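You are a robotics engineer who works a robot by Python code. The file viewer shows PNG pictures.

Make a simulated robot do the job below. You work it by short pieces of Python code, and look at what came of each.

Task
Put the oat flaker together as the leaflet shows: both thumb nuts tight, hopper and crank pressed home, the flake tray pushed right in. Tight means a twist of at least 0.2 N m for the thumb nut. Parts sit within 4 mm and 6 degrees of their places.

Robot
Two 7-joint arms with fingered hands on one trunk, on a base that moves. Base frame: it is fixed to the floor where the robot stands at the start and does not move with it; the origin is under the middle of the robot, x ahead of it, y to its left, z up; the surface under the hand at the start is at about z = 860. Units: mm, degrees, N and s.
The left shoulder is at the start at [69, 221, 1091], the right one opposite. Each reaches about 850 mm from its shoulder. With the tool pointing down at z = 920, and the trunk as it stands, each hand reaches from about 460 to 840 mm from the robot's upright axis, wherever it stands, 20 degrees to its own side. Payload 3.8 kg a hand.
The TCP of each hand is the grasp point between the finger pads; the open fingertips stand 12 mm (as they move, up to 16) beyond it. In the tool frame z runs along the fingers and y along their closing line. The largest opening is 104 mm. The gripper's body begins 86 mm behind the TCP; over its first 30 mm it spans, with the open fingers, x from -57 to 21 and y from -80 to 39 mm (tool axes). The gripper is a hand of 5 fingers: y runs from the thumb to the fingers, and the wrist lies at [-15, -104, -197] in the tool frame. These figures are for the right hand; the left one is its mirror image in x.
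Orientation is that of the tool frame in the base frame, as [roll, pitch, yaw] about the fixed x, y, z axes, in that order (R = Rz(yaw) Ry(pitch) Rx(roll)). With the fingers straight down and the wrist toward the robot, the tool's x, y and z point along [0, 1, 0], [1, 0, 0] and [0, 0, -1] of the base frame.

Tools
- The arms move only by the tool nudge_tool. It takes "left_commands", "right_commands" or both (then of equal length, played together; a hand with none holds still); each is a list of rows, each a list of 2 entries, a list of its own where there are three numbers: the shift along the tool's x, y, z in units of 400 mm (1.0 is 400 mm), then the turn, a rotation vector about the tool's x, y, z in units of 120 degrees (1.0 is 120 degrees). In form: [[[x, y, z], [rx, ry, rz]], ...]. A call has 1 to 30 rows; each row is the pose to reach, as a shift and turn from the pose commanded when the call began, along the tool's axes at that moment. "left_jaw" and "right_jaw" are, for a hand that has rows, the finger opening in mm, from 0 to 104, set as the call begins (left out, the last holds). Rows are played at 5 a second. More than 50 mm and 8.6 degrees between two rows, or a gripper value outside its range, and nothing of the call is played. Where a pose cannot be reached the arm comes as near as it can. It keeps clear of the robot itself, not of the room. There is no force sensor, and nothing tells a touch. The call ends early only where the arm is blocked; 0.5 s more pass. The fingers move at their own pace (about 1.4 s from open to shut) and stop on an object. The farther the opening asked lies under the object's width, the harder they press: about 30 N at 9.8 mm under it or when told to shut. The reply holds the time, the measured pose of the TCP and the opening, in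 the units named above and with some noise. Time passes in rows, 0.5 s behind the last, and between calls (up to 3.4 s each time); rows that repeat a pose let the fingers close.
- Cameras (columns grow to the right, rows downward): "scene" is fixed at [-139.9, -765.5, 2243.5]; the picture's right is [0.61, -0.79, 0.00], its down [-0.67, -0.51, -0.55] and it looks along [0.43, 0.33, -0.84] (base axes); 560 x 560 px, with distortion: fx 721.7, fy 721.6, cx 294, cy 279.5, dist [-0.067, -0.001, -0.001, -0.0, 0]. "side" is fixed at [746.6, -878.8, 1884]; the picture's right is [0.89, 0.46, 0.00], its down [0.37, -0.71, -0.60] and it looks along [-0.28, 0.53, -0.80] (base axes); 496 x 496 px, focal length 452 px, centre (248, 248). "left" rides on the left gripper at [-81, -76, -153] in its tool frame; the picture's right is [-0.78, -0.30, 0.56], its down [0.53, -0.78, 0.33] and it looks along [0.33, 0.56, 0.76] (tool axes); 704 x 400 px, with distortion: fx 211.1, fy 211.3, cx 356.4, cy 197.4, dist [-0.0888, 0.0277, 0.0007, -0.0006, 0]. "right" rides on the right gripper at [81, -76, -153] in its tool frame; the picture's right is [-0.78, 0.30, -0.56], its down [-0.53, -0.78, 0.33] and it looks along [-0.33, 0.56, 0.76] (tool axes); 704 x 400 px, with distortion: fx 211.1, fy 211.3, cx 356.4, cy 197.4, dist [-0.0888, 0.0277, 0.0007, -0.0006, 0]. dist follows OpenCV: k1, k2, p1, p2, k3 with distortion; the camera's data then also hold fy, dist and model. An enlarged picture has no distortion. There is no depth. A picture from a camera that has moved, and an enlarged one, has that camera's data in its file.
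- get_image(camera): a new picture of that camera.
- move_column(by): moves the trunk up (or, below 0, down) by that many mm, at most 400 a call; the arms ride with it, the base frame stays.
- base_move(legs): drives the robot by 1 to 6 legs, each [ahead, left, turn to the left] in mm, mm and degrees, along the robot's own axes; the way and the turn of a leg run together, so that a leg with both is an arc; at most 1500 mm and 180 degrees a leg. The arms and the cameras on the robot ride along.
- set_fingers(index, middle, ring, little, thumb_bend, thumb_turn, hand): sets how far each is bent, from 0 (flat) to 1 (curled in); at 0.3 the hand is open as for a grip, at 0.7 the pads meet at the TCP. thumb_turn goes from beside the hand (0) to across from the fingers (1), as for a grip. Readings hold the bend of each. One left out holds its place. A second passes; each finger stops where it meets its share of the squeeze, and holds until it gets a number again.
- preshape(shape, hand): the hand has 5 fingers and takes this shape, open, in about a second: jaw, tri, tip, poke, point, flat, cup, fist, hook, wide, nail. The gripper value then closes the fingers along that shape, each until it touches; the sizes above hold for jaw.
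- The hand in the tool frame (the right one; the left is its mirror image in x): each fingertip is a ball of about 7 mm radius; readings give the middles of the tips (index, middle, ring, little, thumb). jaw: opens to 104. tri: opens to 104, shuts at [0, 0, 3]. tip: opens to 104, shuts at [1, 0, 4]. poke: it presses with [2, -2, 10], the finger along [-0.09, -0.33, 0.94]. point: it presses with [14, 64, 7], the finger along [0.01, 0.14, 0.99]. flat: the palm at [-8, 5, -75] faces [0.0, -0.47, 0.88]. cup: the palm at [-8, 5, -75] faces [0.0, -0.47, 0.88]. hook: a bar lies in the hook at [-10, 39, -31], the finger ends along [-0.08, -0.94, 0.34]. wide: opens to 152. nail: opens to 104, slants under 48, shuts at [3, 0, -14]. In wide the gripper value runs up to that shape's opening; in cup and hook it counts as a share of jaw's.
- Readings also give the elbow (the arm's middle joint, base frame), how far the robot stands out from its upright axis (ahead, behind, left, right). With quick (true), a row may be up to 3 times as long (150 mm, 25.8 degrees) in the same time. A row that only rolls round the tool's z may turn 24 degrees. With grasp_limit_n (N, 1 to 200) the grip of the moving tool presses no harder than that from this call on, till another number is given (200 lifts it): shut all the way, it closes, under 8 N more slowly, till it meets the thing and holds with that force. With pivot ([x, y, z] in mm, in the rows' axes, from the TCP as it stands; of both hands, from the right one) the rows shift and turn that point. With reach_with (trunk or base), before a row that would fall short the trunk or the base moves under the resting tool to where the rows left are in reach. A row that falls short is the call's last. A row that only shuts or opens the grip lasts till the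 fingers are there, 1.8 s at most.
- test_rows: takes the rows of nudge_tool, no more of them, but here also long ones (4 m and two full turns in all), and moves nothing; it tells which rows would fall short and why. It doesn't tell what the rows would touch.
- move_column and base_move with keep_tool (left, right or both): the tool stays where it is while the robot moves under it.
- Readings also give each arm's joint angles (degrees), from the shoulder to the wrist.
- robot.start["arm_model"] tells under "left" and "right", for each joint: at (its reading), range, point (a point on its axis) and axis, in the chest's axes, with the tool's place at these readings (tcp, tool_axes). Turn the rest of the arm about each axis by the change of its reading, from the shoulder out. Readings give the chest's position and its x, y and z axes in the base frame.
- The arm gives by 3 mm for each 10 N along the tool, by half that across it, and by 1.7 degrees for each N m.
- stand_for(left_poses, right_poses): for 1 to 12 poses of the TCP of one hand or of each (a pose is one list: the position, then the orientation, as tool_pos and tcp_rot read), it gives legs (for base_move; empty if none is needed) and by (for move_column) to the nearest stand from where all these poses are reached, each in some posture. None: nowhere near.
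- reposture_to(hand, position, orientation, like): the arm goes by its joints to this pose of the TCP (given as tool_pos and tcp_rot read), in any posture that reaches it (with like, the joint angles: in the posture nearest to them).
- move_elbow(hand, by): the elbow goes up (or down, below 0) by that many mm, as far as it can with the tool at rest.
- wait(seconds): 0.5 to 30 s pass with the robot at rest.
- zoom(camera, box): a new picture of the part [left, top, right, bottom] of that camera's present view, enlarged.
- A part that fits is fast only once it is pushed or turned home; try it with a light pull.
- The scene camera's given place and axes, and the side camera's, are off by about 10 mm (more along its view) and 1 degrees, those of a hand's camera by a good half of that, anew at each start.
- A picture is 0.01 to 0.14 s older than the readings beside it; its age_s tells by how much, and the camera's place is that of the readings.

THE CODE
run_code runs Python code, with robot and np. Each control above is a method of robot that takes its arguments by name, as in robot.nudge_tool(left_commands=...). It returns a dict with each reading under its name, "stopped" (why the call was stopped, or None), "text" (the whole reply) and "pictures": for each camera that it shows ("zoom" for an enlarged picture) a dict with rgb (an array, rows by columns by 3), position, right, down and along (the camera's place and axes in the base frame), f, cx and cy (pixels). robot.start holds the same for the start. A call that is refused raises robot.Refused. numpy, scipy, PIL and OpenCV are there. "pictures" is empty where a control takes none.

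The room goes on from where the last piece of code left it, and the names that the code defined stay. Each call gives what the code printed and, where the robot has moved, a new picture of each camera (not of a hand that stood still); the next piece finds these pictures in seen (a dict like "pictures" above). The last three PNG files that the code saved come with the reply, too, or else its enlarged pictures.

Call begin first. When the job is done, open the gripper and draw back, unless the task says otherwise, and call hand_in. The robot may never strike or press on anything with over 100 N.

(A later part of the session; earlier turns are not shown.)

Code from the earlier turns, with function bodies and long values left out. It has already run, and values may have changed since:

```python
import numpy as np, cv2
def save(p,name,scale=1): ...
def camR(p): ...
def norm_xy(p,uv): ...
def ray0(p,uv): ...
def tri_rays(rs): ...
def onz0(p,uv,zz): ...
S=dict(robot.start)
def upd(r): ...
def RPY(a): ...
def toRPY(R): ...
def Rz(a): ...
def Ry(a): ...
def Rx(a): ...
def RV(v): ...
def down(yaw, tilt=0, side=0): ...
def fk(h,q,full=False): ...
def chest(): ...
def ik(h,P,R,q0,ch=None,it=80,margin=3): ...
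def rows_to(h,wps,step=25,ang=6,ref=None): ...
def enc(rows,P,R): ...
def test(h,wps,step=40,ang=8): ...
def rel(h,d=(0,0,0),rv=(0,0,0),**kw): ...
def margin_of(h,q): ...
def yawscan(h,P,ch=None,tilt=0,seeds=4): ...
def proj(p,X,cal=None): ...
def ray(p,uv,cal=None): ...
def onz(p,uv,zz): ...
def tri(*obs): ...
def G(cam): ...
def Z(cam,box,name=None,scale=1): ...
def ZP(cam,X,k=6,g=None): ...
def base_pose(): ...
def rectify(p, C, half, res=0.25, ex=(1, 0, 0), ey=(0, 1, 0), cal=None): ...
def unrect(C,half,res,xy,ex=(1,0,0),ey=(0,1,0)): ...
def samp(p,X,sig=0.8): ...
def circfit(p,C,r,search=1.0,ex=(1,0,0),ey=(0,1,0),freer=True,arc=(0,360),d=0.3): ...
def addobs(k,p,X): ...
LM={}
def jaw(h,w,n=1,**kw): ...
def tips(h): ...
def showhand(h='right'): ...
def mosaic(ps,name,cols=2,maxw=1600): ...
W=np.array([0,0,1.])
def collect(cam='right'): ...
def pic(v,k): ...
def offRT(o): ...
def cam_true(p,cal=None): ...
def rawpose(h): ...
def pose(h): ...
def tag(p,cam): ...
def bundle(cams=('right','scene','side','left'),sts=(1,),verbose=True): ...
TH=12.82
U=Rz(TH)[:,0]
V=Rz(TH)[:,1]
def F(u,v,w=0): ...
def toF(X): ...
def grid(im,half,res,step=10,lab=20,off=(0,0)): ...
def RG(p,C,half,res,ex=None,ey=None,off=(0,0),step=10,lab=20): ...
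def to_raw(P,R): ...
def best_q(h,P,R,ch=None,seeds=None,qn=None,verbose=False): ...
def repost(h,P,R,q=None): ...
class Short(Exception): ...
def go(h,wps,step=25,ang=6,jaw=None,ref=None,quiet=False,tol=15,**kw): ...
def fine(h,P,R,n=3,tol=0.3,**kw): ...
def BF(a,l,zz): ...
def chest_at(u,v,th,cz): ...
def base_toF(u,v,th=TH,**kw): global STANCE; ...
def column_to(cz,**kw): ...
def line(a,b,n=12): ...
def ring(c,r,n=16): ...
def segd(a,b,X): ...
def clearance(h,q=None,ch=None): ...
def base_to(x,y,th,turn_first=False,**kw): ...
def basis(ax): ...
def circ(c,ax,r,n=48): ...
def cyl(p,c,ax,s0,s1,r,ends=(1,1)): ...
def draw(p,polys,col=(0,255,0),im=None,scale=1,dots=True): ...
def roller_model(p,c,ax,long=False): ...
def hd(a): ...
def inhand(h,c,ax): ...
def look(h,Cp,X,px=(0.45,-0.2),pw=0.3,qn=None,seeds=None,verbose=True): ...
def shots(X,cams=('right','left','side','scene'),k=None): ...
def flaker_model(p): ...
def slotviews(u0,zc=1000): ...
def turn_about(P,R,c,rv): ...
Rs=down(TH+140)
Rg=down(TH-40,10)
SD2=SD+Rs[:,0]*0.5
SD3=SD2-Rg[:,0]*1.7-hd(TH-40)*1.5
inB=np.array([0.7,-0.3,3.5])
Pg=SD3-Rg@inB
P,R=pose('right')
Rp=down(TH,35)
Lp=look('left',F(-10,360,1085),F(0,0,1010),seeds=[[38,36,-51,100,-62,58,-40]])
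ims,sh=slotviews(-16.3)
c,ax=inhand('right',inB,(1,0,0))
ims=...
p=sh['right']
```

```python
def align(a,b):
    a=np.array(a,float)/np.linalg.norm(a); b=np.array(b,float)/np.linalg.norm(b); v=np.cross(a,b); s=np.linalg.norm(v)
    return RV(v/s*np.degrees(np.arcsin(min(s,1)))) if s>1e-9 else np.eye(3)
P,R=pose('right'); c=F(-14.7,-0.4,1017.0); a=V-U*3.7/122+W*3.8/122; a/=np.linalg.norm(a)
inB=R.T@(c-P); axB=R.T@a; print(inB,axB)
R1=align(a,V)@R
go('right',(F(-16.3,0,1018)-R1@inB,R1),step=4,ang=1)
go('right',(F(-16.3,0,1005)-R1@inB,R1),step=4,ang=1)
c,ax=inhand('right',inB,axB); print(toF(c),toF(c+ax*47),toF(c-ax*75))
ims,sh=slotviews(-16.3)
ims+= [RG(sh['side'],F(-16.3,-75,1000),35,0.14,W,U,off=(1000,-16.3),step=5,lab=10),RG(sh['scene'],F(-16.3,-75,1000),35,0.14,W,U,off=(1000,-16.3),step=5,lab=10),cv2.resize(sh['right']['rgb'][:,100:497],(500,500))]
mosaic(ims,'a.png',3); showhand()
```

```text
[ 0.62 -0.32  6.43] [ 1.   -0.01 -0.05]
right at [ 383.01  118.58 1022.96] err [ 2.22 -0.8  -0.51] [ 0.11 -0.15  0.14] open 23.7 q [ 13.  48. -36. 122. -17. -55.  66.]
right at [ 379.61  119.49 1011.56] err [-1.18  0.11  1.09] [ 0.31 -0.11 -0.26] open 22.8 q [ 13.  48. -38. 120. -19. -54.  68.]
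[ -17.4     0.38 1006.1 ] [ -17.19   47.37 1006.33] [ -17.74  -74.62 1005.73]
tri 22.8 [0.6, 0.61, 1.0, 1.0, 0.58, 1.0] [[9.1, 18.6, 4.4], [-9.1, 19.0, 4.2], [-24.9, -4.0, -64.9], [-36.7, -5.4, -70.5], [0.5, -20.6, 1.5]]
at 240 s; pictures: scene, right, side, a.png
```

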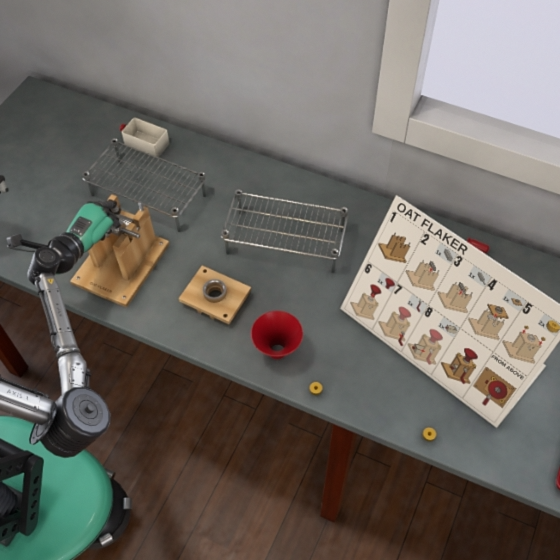

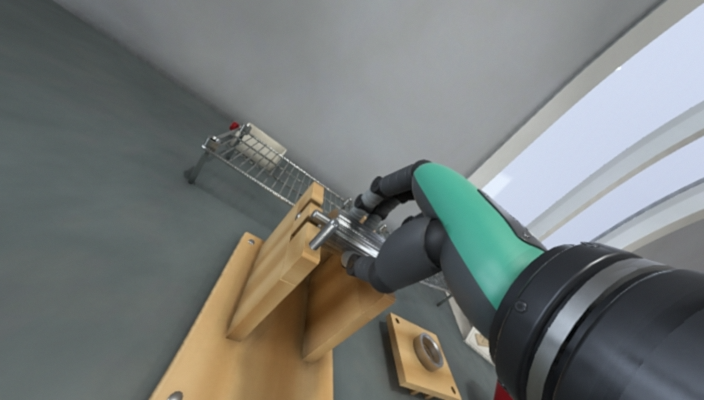

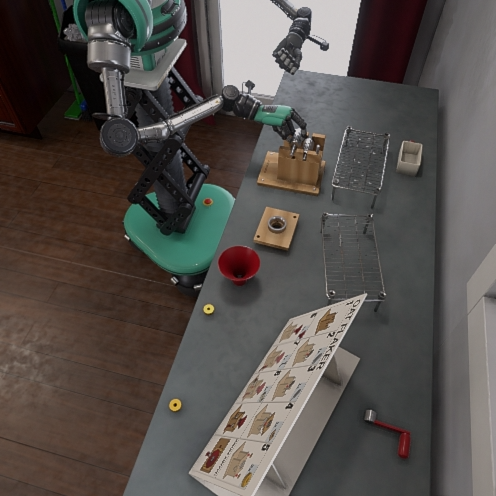

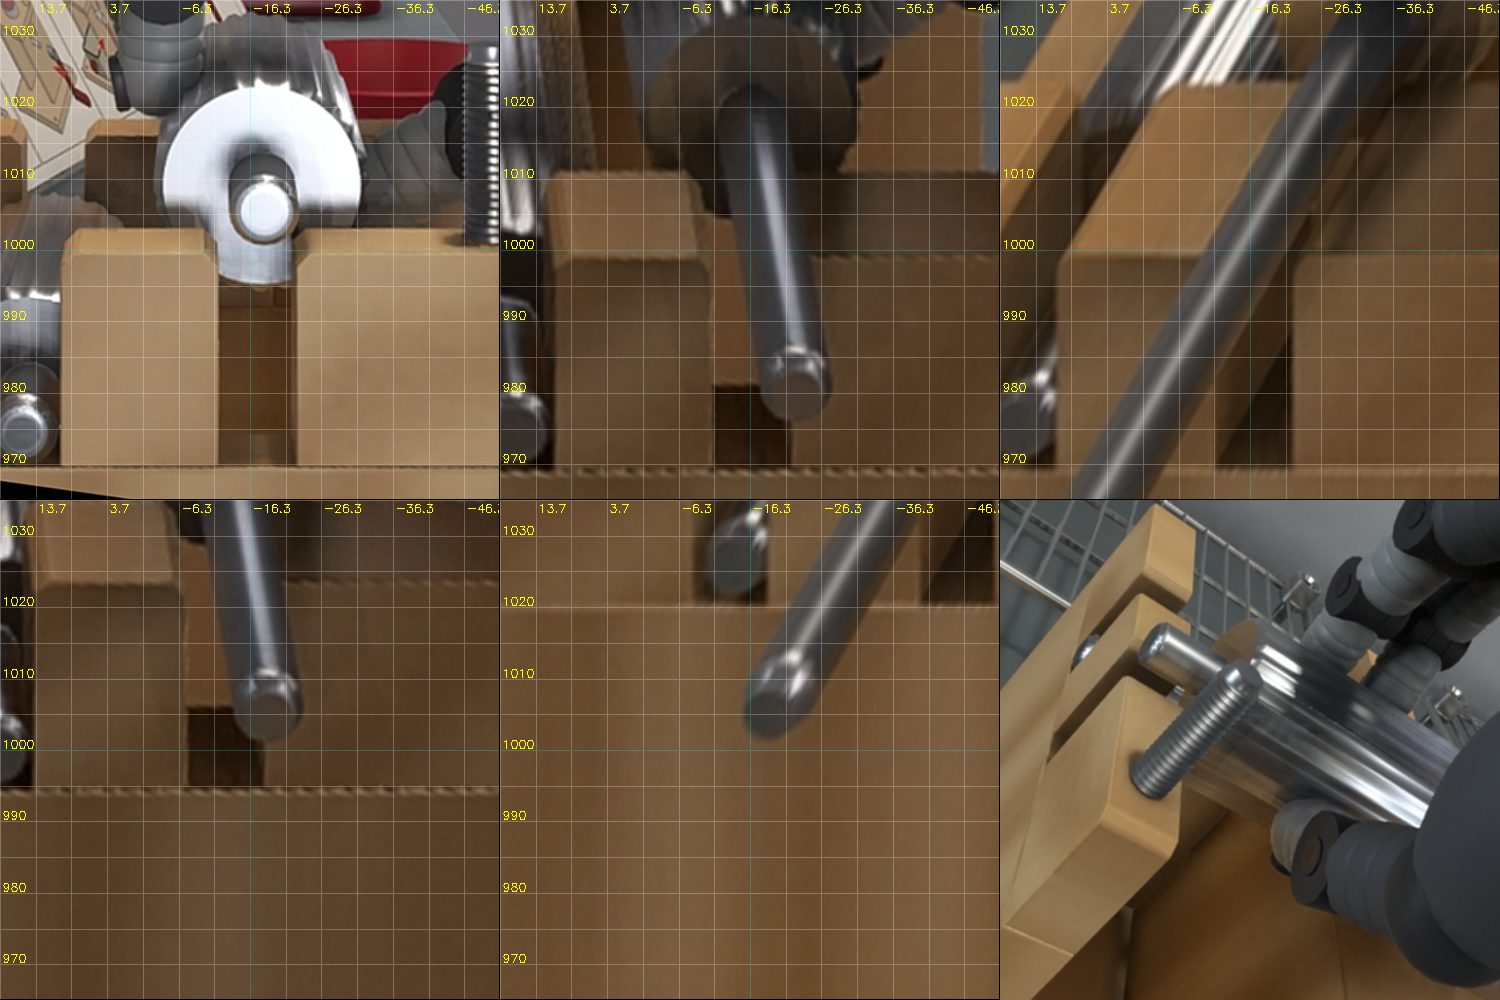

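```python
rel('right',U*1.5-W*1,rv=W*0.7,step=1)
c,ax=inhand('right',inB,axB); print(toF(c),toF(c+ax*47),toF(c-ax*75))
rel('right',-W*8,step=2)
c,ax=inhand('right',inB,axB); print(toF(c),toF(c+ax*47),toF(c-ax*75))
def viewsB(zc):
    ims,sh=slotviews(-16.3,zc)
    ims=[ims[0],RG(sh['side'],F(-16.3,-75,zc),35,0.14,W,U,off=(zc,-16.3),step=5,lab=10),RG(ZP('left',F(-30,0,1000),3.5),F(-30,0,1000),70,0.28,W,U,off=(1000,-30))]
    mosaic(ims,'a.png',3); showhand()
viewsB(990)
```

```text
right at [ 380.92  119.59 1009.76] err [-0.16 -0.24 -0.8 ] [-0.12  0.08 -0.3 ] open 22.8 q [ 13.  48. -38. 120. -19. -54.  67.]
[ -16.13    0.2  1004.29] [ -16.24   47.2  1004.44] [ -15.94  -74.8  1004.05]
right at [ 379.91  118.49 1001.56] err [-1.  -1.1 -0.2] [ 0.  -0.   0.5] open 22.7 q [ 12.  48. -38. 119. -20. -52.  68.]
[-17.35  -0.62 996.09] [-17.88  46.38 996.24] [-16.51 -75.62 995.85]
tri 22.7 [0.6, 0.6, 1.0, 1.0, 0.58, 1.0] [[9.1, 18.6, 4.4], [-9.1, 19.0, 4.2], [-24.9, -4.0, -64.9], [-36.7, -5.4, -70.5], [0.5, -20.6, 1.5]]
at 242 s; pictures: scene, right, side, a.png
```

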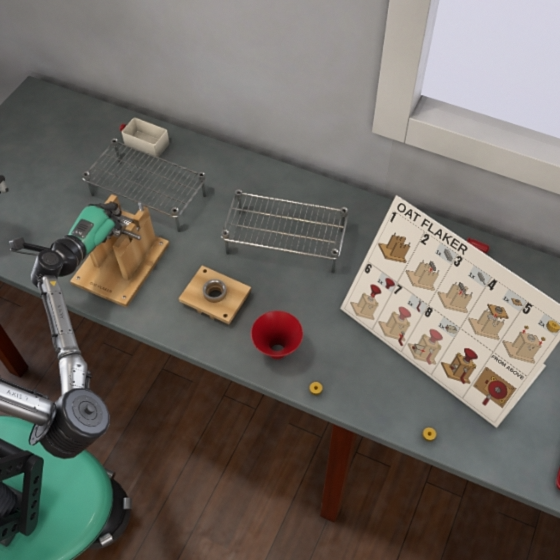

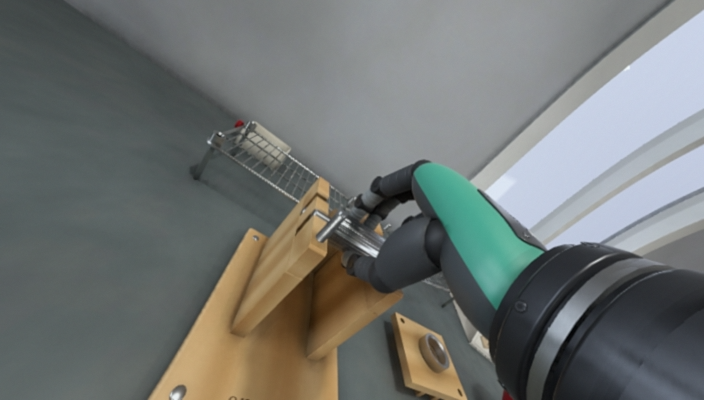

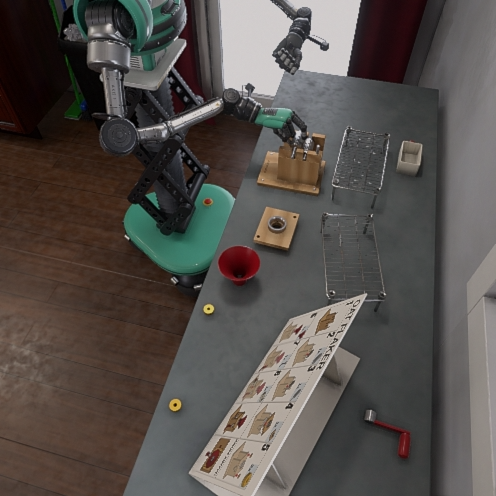

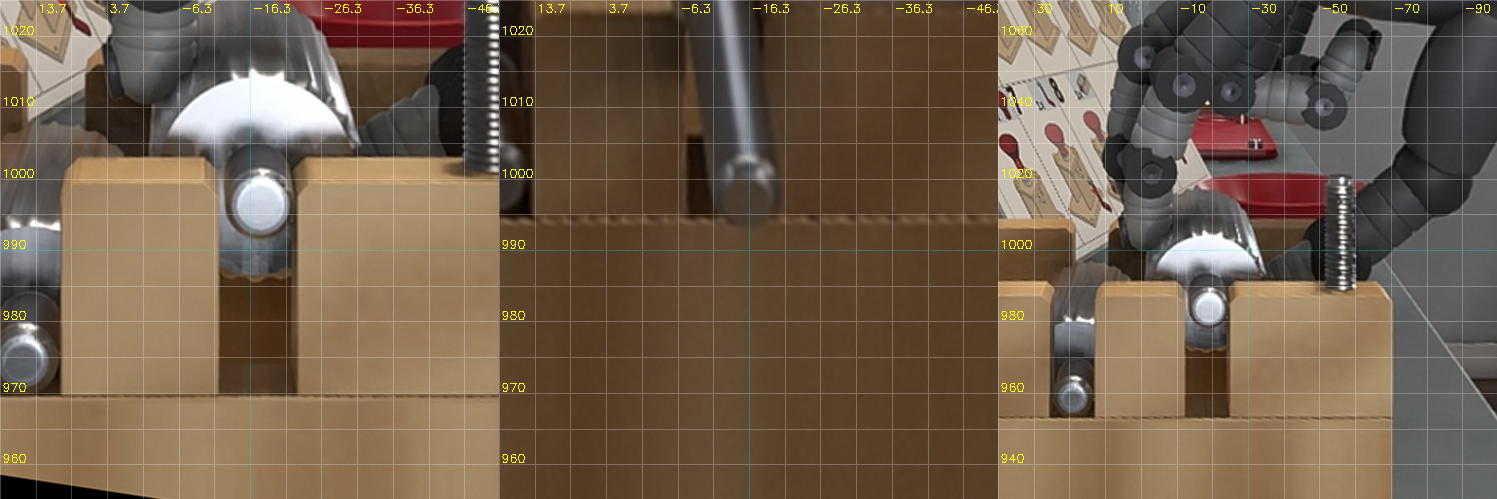

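```python
rel('right',U*0.5-W*18.5,step=3)
c,ax=inhand('right',inB,axB); print(toF(c),toF(c+ax*47),toF(c-ax*75)); showhand()
jaw('right',0,n=2,grasp_limit_n=3)
jaw('right',38,n=3)
viewsB(985)
```

```text
right at [381.42 119.69 985.56] err [1.01 1.09 2.5 ] [0. 0. 0.] open 22.3 q [ 11.  46. -38. 117. -22. -50.  70.]
[-15.62   0.21 980.09] [-16.15  47.21 980.24] [-14.78 -74.78 979.85]
tri 22.3 [0.61, 0.61, 1.0, 1.0, 0.58, 1.0] [[9.1, 18.6, 4.4], [-9.1, 19.0, 4.2], [-24.9, -4.0, -64.9], [-36.7, -5.4, -70.5], [0.5, -20.6, 1.5]]
tri 36.4 [0.57, 0.57, 1.0, 1.0, 0.55, 1.0] [[9.4, 24.4, 4.0], [-9.2, 24.2, 4.0], [-25.1, -5.5, -64.6], [-36.7, -5.4, -70.5], [-0.2, -26.5, 2.9]]
at 247 s; pictures: scene, right, side, a.png
```

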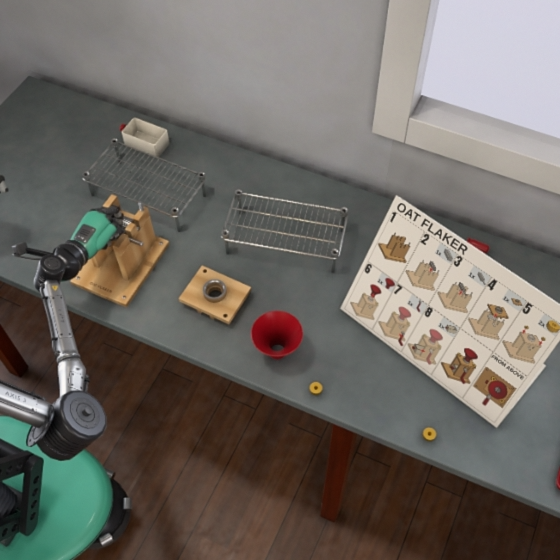

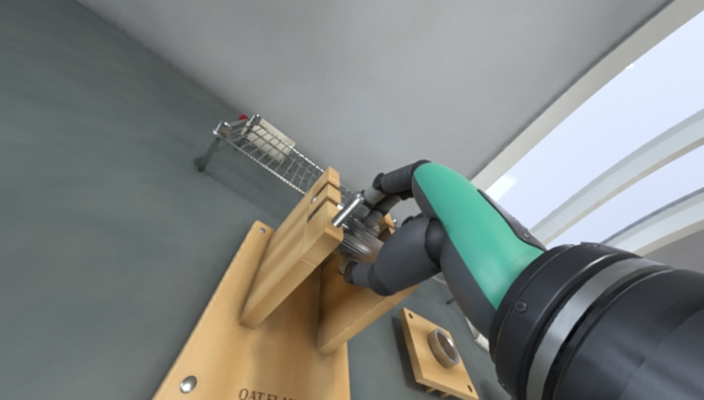

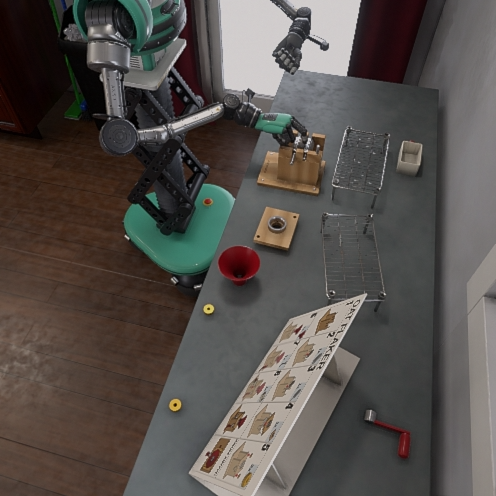

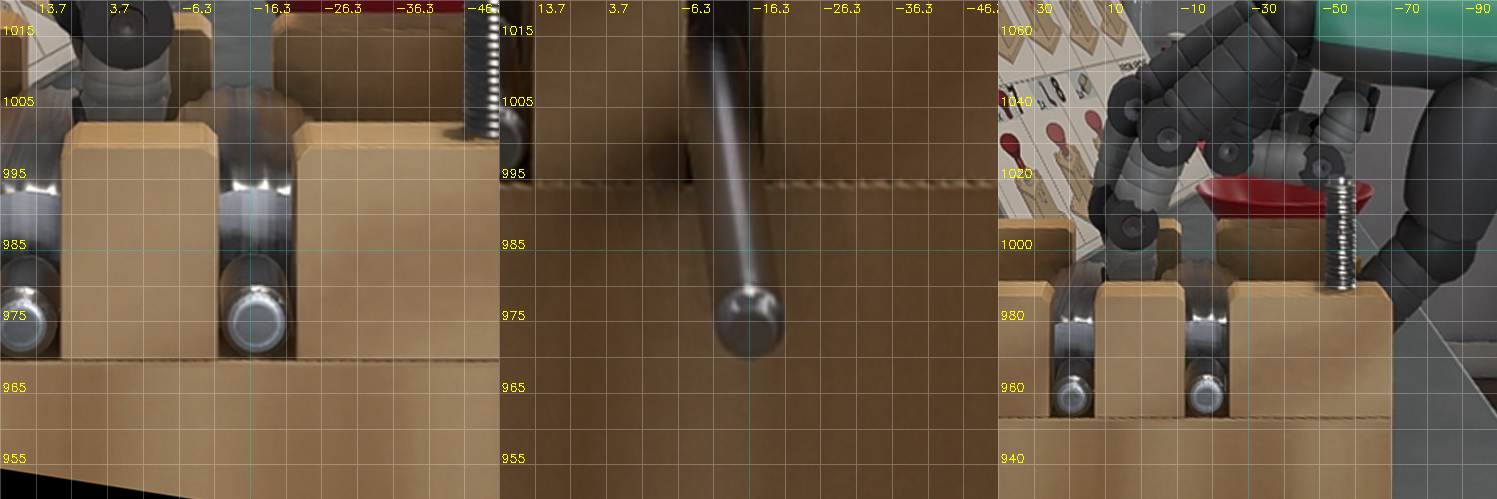

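```python
P,R=pose('right')
go('right',(P-R[:,1]*2-R[:,2]*2,R),jaw=46,step=1)
go('right',(P-R[:,1]*3-R[:,2]*45,R),step=6)
go('right',(F(-20,-70,1130),down(TH+10,10)),step=20)
sh=shots(F(0,0,985),k={'left':4,'right':3})
sh['left']['rgb']=sh['left']['rgb'][::-1,::-1]
mosaic(list(sh.values()),'a.png')
```

```text
right at [378.91 119.19 984.26] err [-0.07 -0.75  0.01] [0. 0. 0.] open 46.0 q [ 11.  47. -38. 117. -23. -50.  70.]
right at [ 353.01  114.84 1019.26] err [-0.81 -1.    0.38] [0. 0. 0.] open 46.0 q [  9.  50. -36. 126. -19. -56.  68.]
right at [ 395.78   52.76 1129.46] err [-0.21  1.37 -0.54] [-0.28 -0.12 -0.34] open 46.0 q [ 40.  63. -30. 116.  53. -68.  30.]
at 252 s; pictures: scene, right, side, a.png
```

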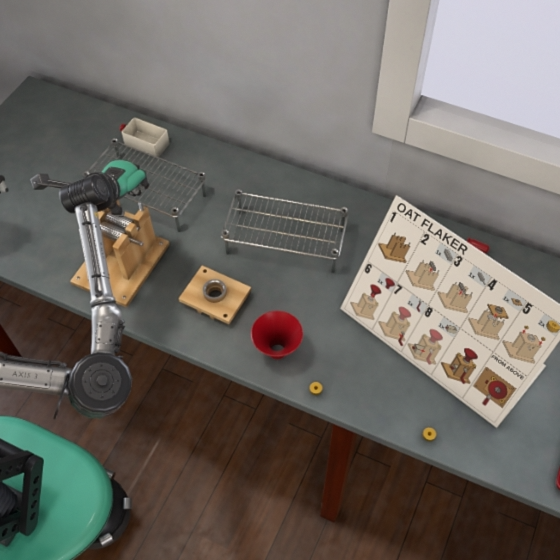

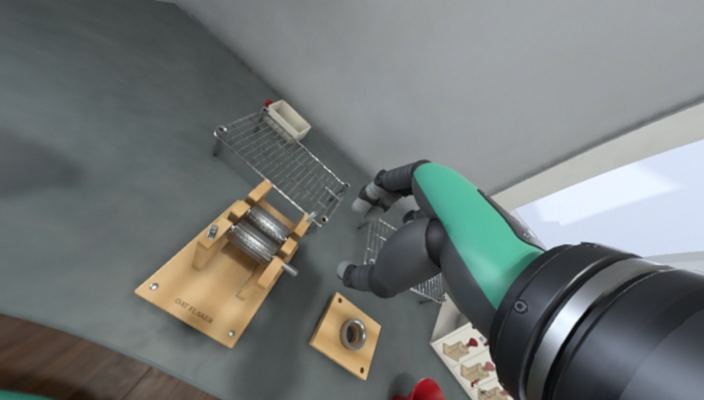

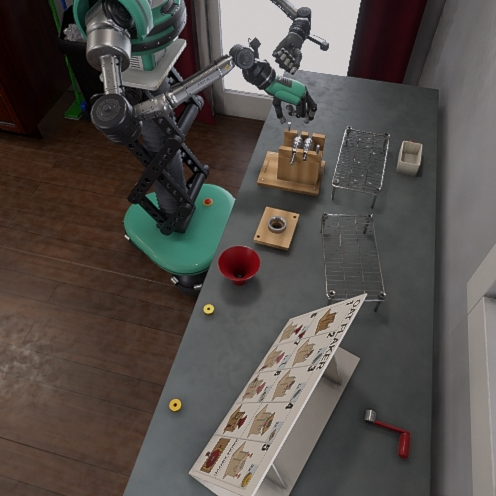

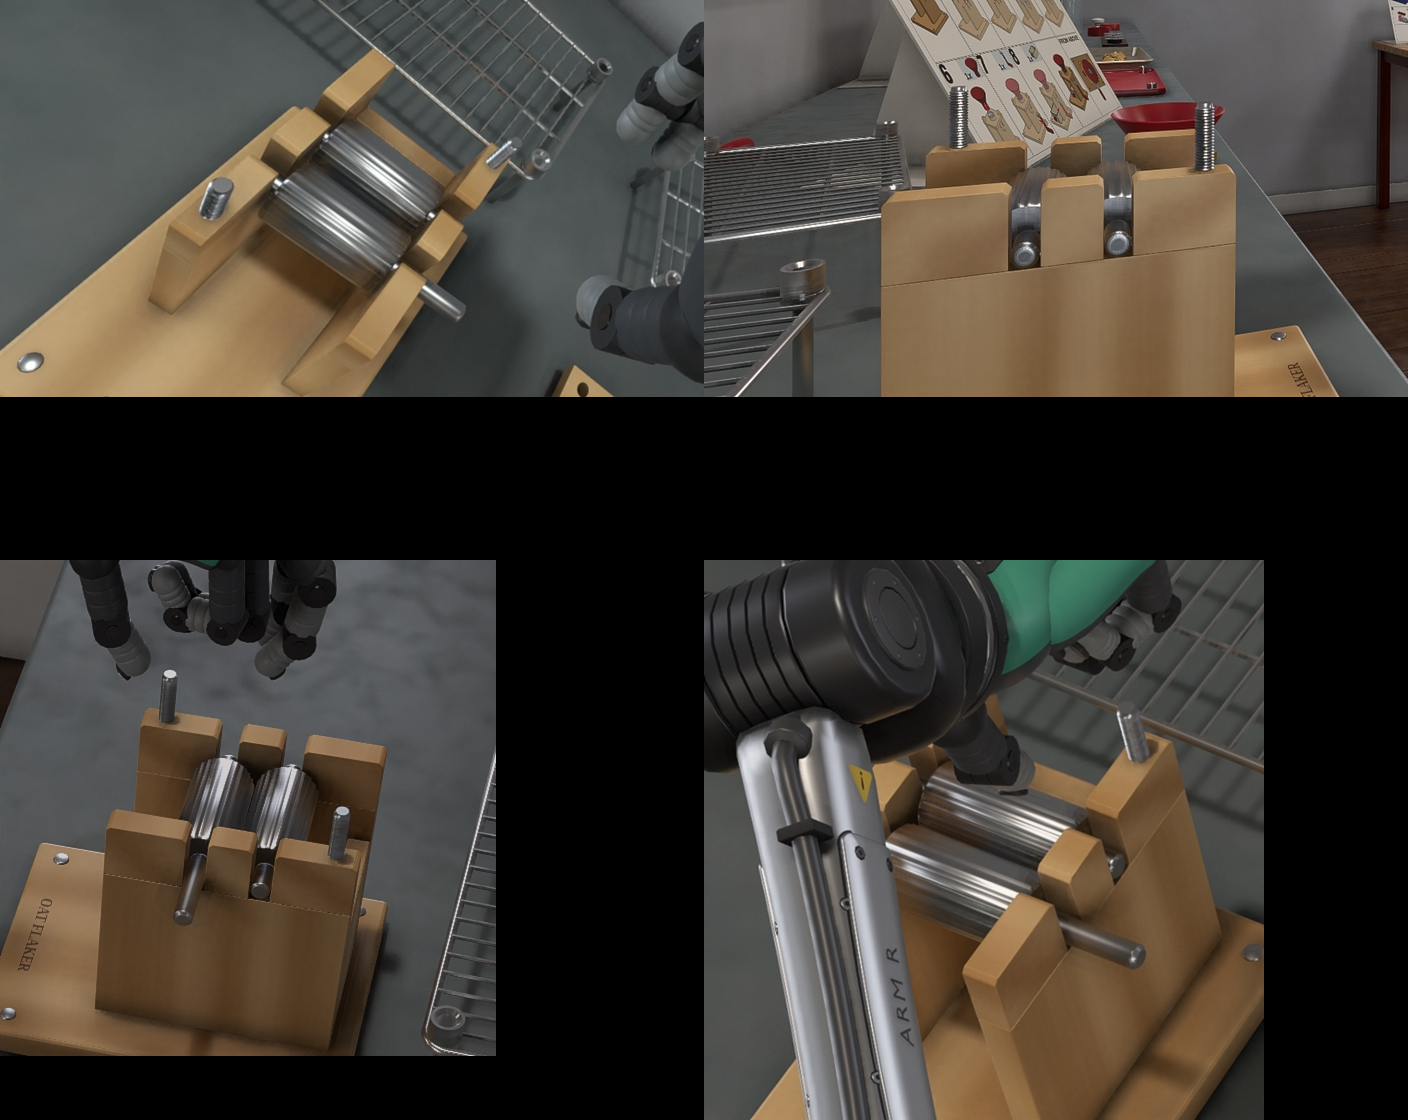

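```python
go('left',(Lp[0]+V*150+W*80,Lp[1]))
go('right',(F(-20,-100,1150),down(TH+30,0)),jaw=72)
base_toF(-490,60,TH)
PC=np.array([437.8,-121.9,890.5]); Rg=down(100); 
print(test('right',[(PC+W*130,Rg),(PC+W*13,Rg)]))
go('right',[(PC+W*200,down(70)),(PC+W*110,Rg)],step=20); print(clearance('right'))
def box(c,ex,ey,a,b): return [c+ex*i*a+ey*j*b for i,j in((1,1),(1,-1),(-1,-1),(-1,1),(1,1))]
def plate_model(c,R):
    ex,ey,ez=R.T
    return [box(c,ex,ey,64.2,50.2),circ(c+50.1*ex-40.1*ey,ez,4.7,24),circ(c-50.1*ex+40.1*ey,ez,4.7,24),circ(c+16*ez,ez,26.5)]
p=ZP('right',PC,2.2)
save(draw(p,plate_model(PC,Rz(100)),scale=1.5),'a.png')
```

```text
left at [ 243.56  434.07 1198.96] err [-0.16  0.4  -0.12] [ 0.51 -0.28  0.12] open 0.0 q [ 59.  66. -62.  95. -26.  72. -53.]
right at [ 402.31   21.94 1150.16] err [-0.33 -0.19  0.16] [-0.06  0.21  0.46] open 70.9 q [ 50.  59. -30.  99.  76. -78.  -4.]
base [-91.8  71.7  12.5] [591.0, 389.0, 550.0, 540.0] R [477.7, -101.2, 1150.2] L [320.9, 311.1, 1199.5]
every row is in reach
right fingertips at the last pose, as now bent (base frame): [[420.0, -82.0, 900.0], [438.0, -79.0, 900.0], [463.0, -125.0, 959.0], [474.0, -124.0, 966.0], [445.0, -166.0, 900.0]]
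right at [ 437.52 -121.93 1001.26] err [-0.28 -0.03  0.76] [ 0.36  0.27 -0.02] open 71.1 q [ 41.  52. -32.  78.  96. -88. -76.]
{}
at 259 s; pictures: scene, right, left, side, a.png
```

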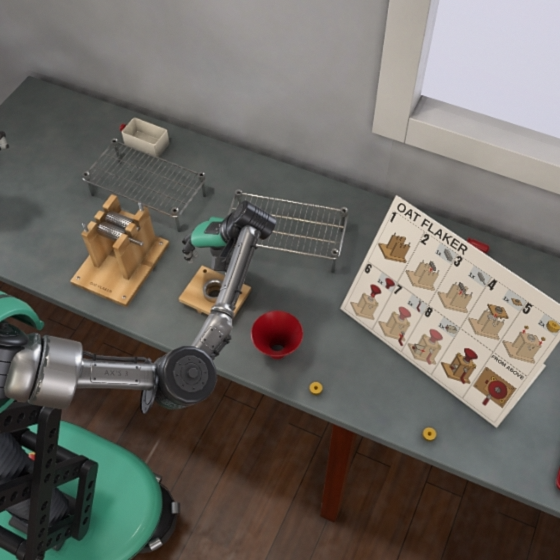

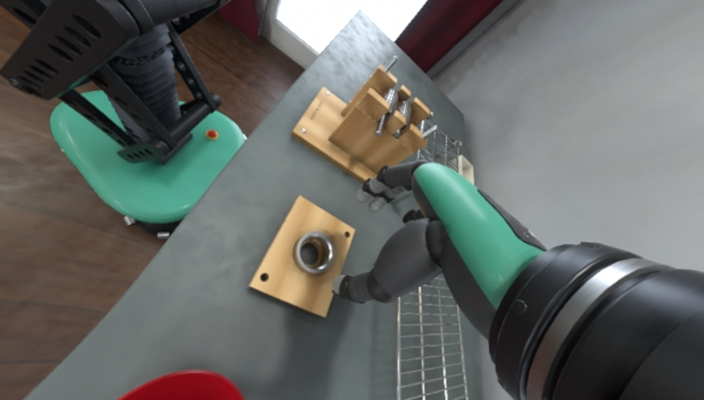

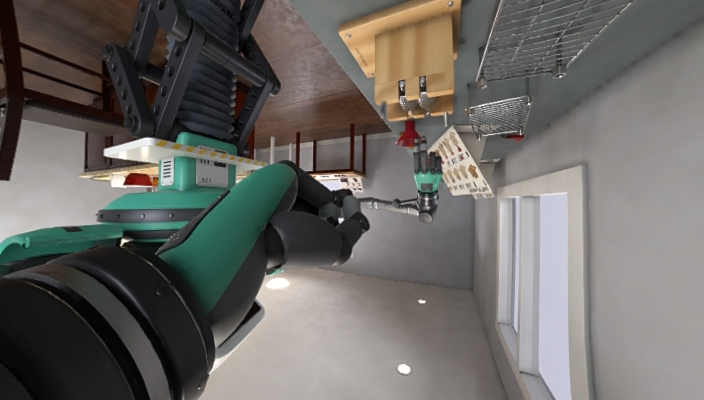

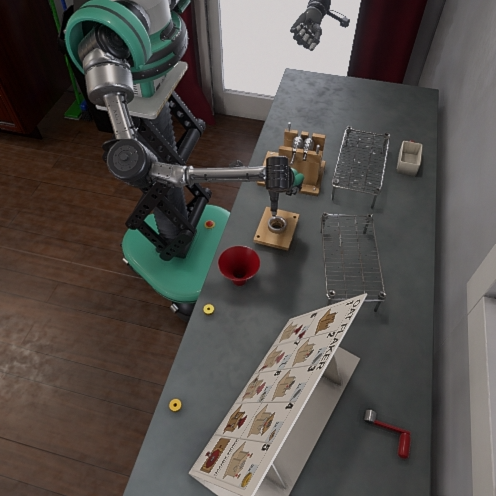

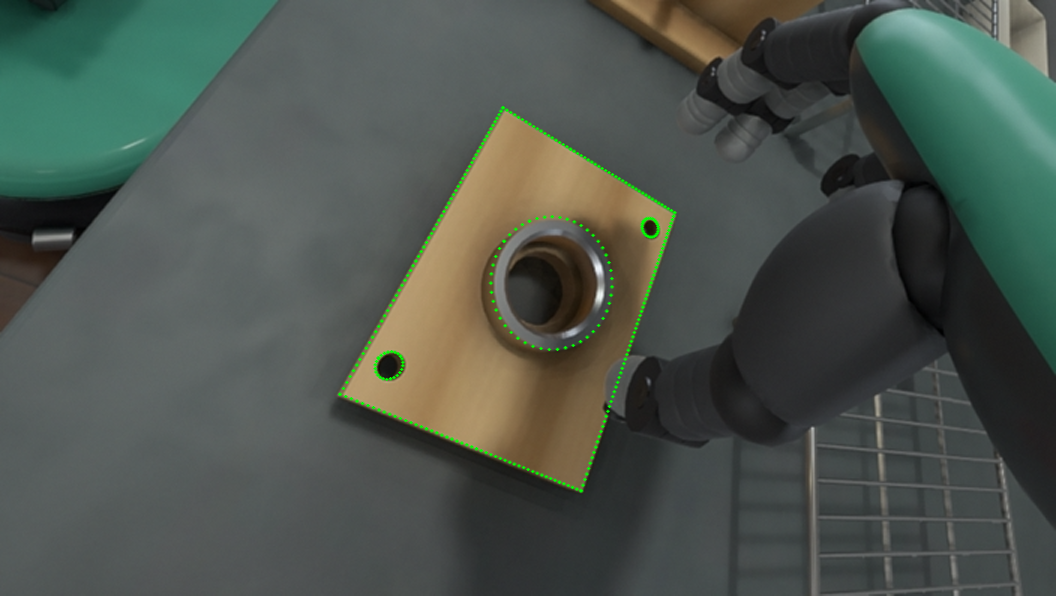

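```python
Pg=PC+W*13.0+Rg[:,1]*0.3
go('right',(Pg+W*25,Rg),step=15,jaw=68)
go('right',(Pg,Rg),step=5); print(clearance('right'))
p0=ZP('right',PC,1.8)
jaw('right',0,grasp_limit_n=20); showhand()
rel('right',W*20,step=5); showhand()
P,R=pose('right'); p=ZP('right',P,1.8); p2=ZP('left',P,6); p2['rgb']=p2['rgb'][::-1,::-1]
mosaic([draw(p0,plate_model(PC,Rz(100))),draw(p,plate_model(P-W*13-Rg[:,1]*.3,Rz(100))),ZP('side',P,6)],'a.png')
```

```text
right at [ 438.92 -120.63  927.36] err [ 1.17  0.97 -1.14] [-0.06 -0.21 -0.22] open 67.6 q [ 37.  48. -34.  72.  93. -83. -83.]
right at [ 437.92 -122.43  903.96] err [ 0.17 -0.83  0.46] [-0.2  -0.04  0.18] open 67.6 q [ 36.  46. -35.  68.  92. -82. -86.]
{'hopper': (94, 'flange')}
tri 41.3 [0.53, 0.53, 0.98, 0.99, 0.55, 1.0] [[9.3, 28.4, 3.6], [-9.0, 28.5, 4.0], [-24.7, -6.7, -59.7], [-35.9, -8.2, -66.0], [-0.2, -29.6, 3.1]]
right at [ 436.22 -122.13  923.56] err [-1.4  0.  -0.5] [-0.  -0.   0.1] open 41.1 q [ 38.  49. -36.  72.  94. -82. -84.]
tri 41.1 [0.54, 0.53, 1.0, 1.0, 0.55, 1.0] [[10.4, 28.1, 4.0], [-7.9, 29.7, 4.2], [-25.4, -5.2, -66.0], [-36.5, -5.0, -70.6], [-0.2, -29.6, 3.1]]
at 266 s; pictures: scene, right, side, a.png
```

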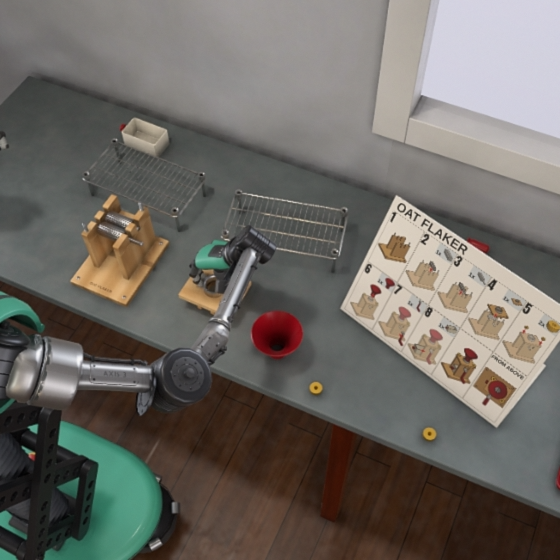

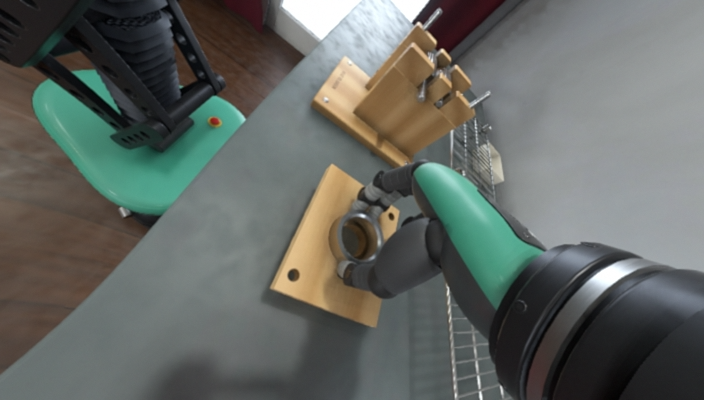

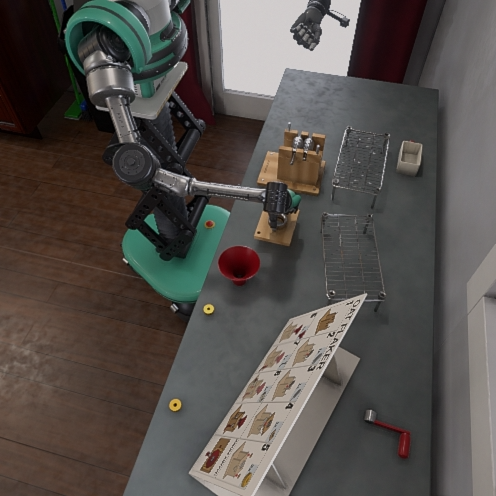

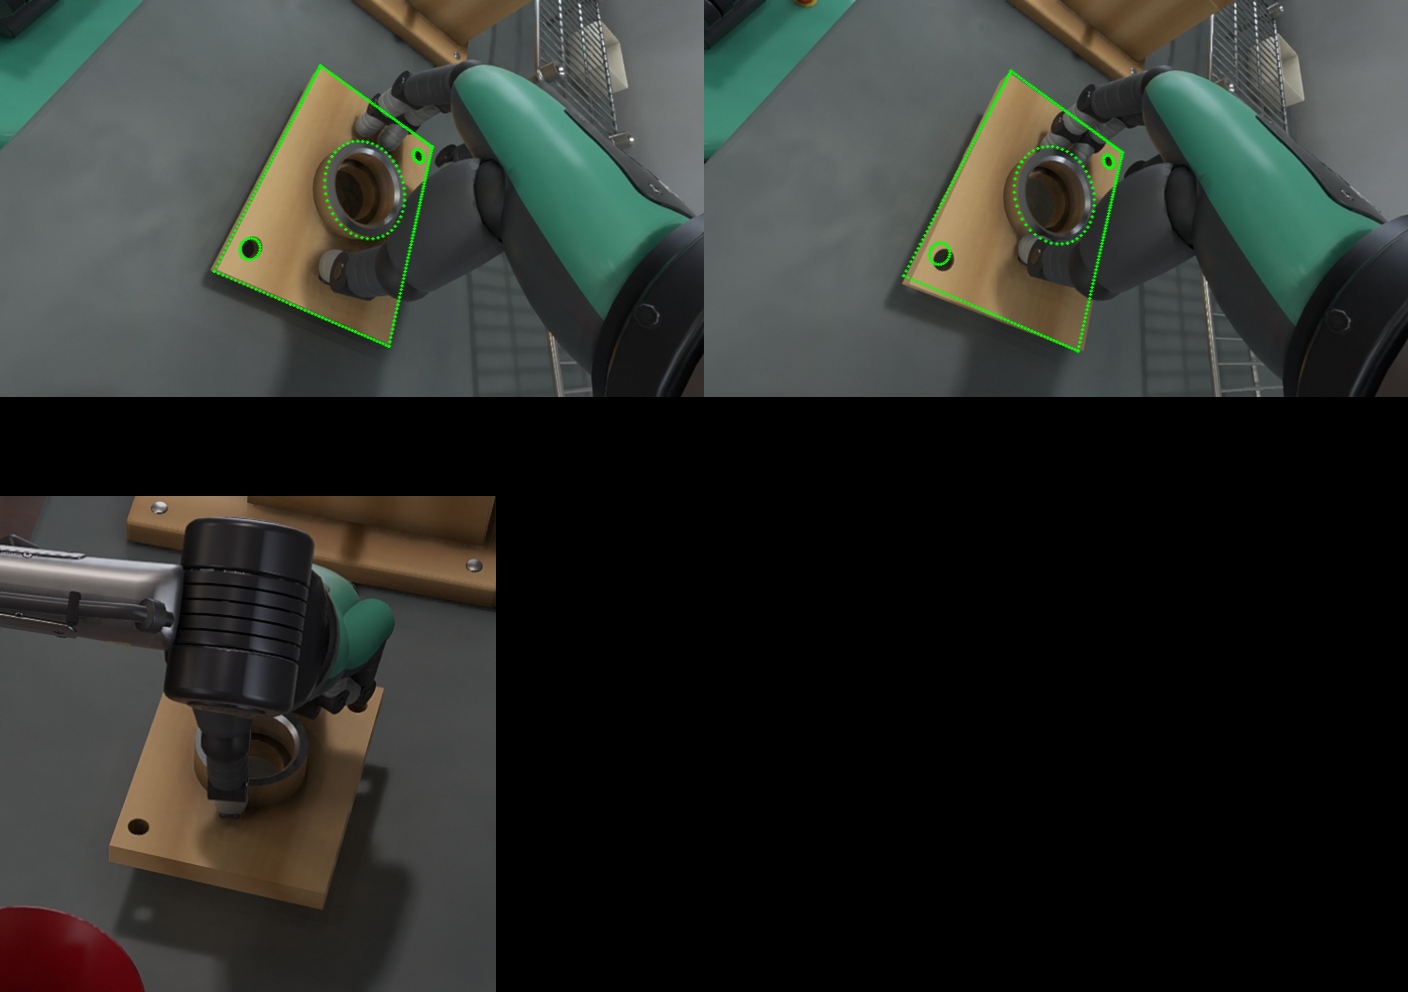

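```python
P,R=pose('right')
Rp=down(TH)
go('right',[(P+W*190,R),(F(0,-120,1110),down(TH+30)),(F(0,0,1095),Rp)],step=15,ang=5); showhand()
Lp=look('left',F(0,350,1060),F(0,0,1020),seeds=[S['left_joint angles']])
go('left',Lp[:2]); print(clearance('left'))
go('right',(F(0,0,1066),Rp),step=6)
P,R=pose('right'); PCe=P-W*13
sh=shots(F(0,0,1035),k={'right':2,'left':4.5})
mosaic([draw(p,flaker_model(p)[-2:],(255,255,0),draw(p,plate_model(PCe,Rz(TH)))) for p in sh.values()],'a.png')
```

```text
right at [ 402.92  122.54 1096.86] err [ 2.96 -1.54  1.86] [0.08 0.12 0.06] open 40.2 q [ 55.  28. -52. 111.  31. -98.  55.]
tri 40.2 [0.54, 0.53, 1.0, 1.0, 0.55, 1.0] [[10.4, 28.1, 4.0], [-7.9, 29.7, 4.2], [-24.6, -3.9, -65.3], [-36.5, -5.0, -70.6], [0.8, -32.0, 2.9]]
cost 0.6 [ 25.  52. -29.  95. -39.  76. -34.] TCP F [ -51.  180. 1131.] toolz [ 0.36 -0.88  0.31] tooly [-0.7  -0.47 -0.53] px [ 0.44 -0.21] {}
left at [ 310.36  287.23 1132.26] err [ 0.04 -0.77  0.95] [-0.42  0.07  0.05] open 0.0 q [ 49.  64. -65.  95. -18.  68. -49.]
{}
right at [ 399.73  125.45 1065.36] err [-0.23  1.37 -0.64] [ 0.15  0.24 -0.24] open 40.2 q [ 51.  28. -54. 111.  28. -95.  57.]
at 276 s; pictures: scene, right, left, side, a.png
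```

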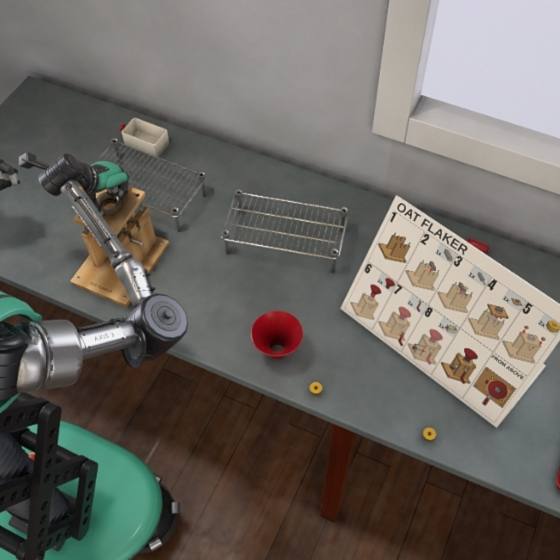

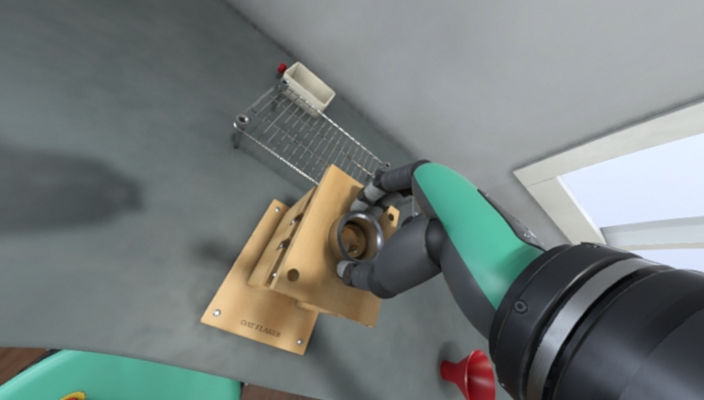

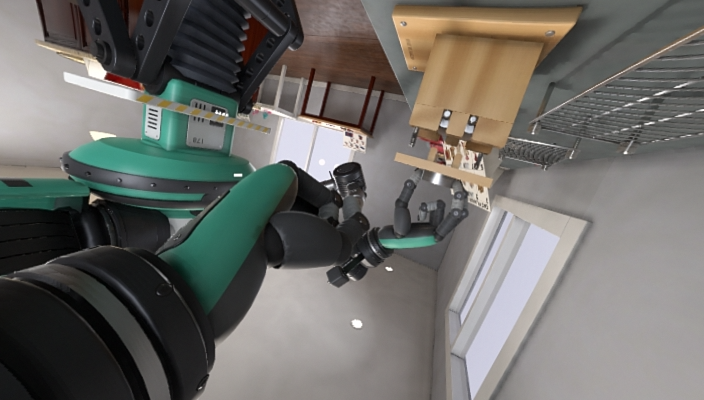

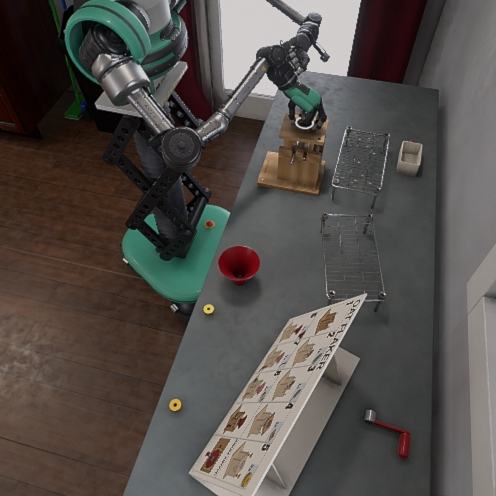

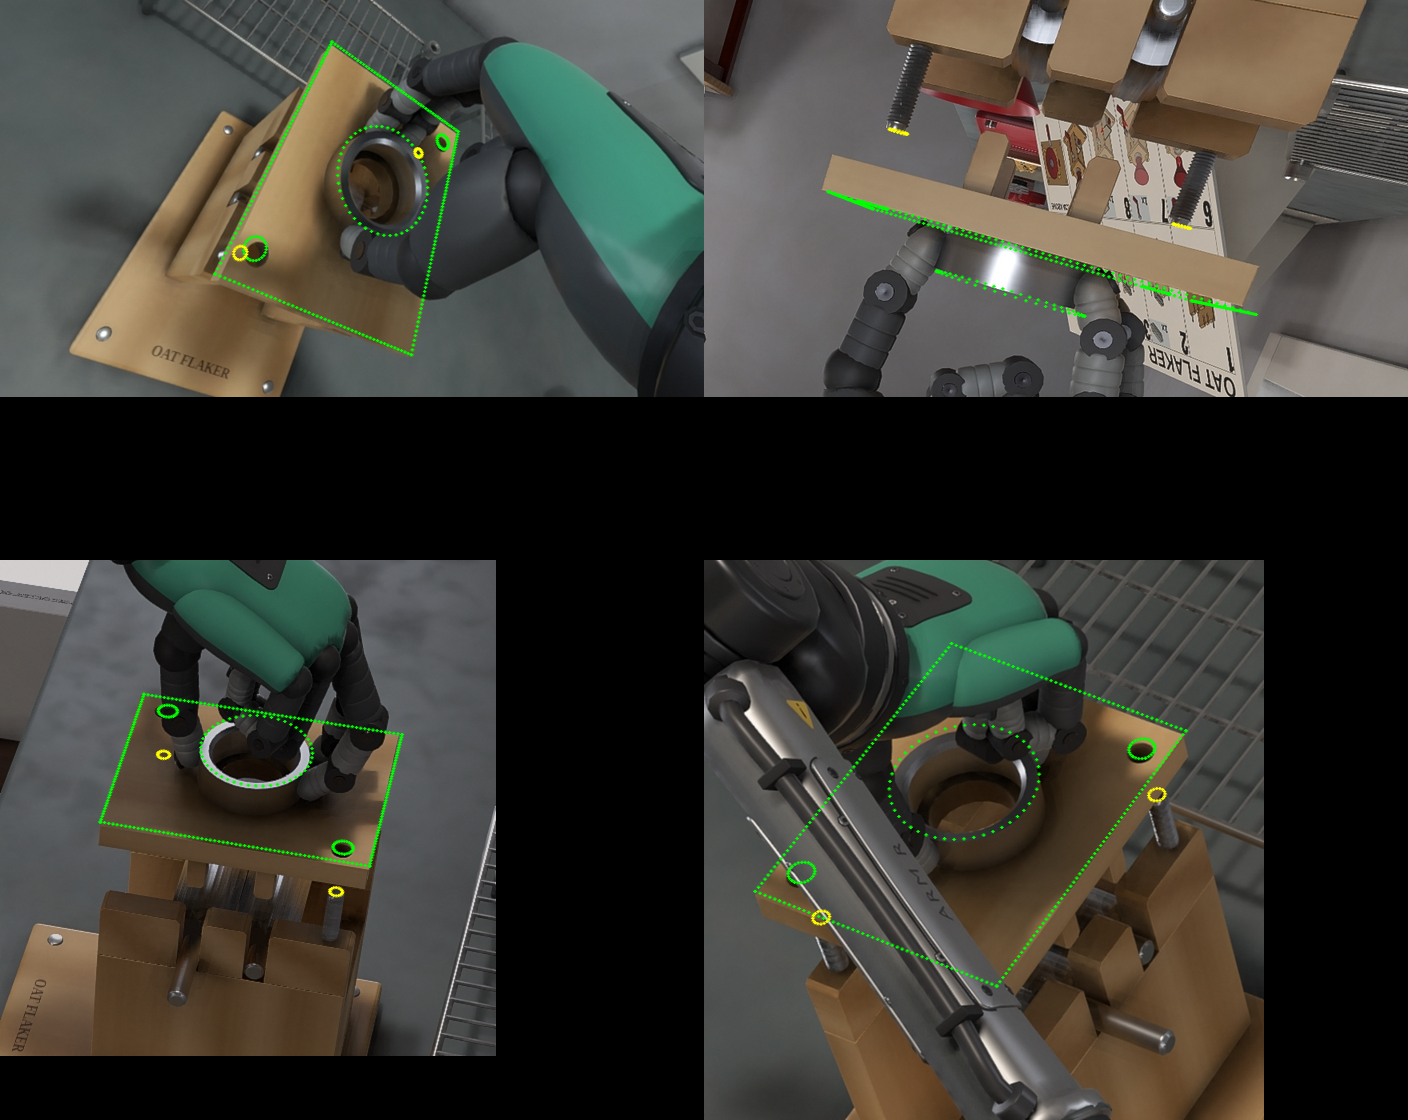

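```python
CR=[]
def crops(items,name='a.png',half=20,mag=5,cols=8):
    global CR; CR=[]; ims=[]
    for lab,p,X in items:
        uv=proj(p,X); l,t=int(round(uv[0]))-half,int(round(uv[1]))-half
        M=np.array([[1/mag,0,l+0.5/mag-0.5],[0,1/mag,t+0.5/mag-0.5]])
        im=cv2.warpAffine(np.asarray(p['rgb']).astype(np.uint8),M,(2*half*mag,)*2,flags=cv2.INTER_CUBIC|cv2.WARP_INVERSE_MAP)
        g=im.astype(float); lo,hi=np.percentile(g,[0.5,99.5]); im=np.clip((g-lo)/max(hi-lo,40)*235+10,0,255).astype(np.uint8)
        c=((uv-[l,t])*mag).astype(int); cv2.drawMarker(im,(int(c[0]),int(c[1])),(0,255,0),cv2.MARKER_CROSS,7,1)
        cv2.putText(im,'%d %s %s'%(len(CR),p['cam'][:2],lab),(3,12),0,0.4,(255,255,0),1); im[0]=im[:,0]=255
        ims.append(im); CR.append((lab,p,l,t,mag,2*half*mag,np.array(X,float)))
    mosaic(ims,name,cols); CR.append(cols)
def picks(xys):
    out=[]; cols=CR[-1]; n=CR[0][5]
    for x,y in xys:
        i=int(y//n)*cols+int(x//n); lab,p,l,t,mag,_,X=CR[i]
        out.append((lab,p,np.array([l+(x%n)/mag,t+(y%n)/mag]),X))
    return out
PM={'FL':(-64.2,50.2,0),'FR':(-64.2,-50.2,0),'BL':(64.2,50.2,0),'BR':(64.2,-50.2,0),'hFL':(-50.1,40.1,0),'hBR':(50.1,-40.1,0),'FLb':(-64.2,50.2,-10),'BLb':(64.2,50.2,-10)}
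def pm(k,c=None,R=None): return (PCe if c is None else c)+(Rz(TH) if R is None else R)@np.array(PM[k],float)
it=[(k,sh['right'],pm(k)) for k in('FL','FR','BL','BR','hFL','hBR')]+[(k,sh['right'],LM[k]) for k in('scrFL','scrBL','scrFR')]
it+=[(k,sh['left'],pm(k)) for k in('FL','BL','FLb','BLb')]+[(k,sh['left'],LM[k]) for k in('studFL','studBR')]
it+=[(k,sh['side'],pm(k)) for k in('FL','FR','BL','BR','hFL','hBR')]+[(k,sh['scene'],pm(k)) for k in('FL','BR','hBR')]
crops(it)
```

```text
at 276 s; pictures: a.png
```

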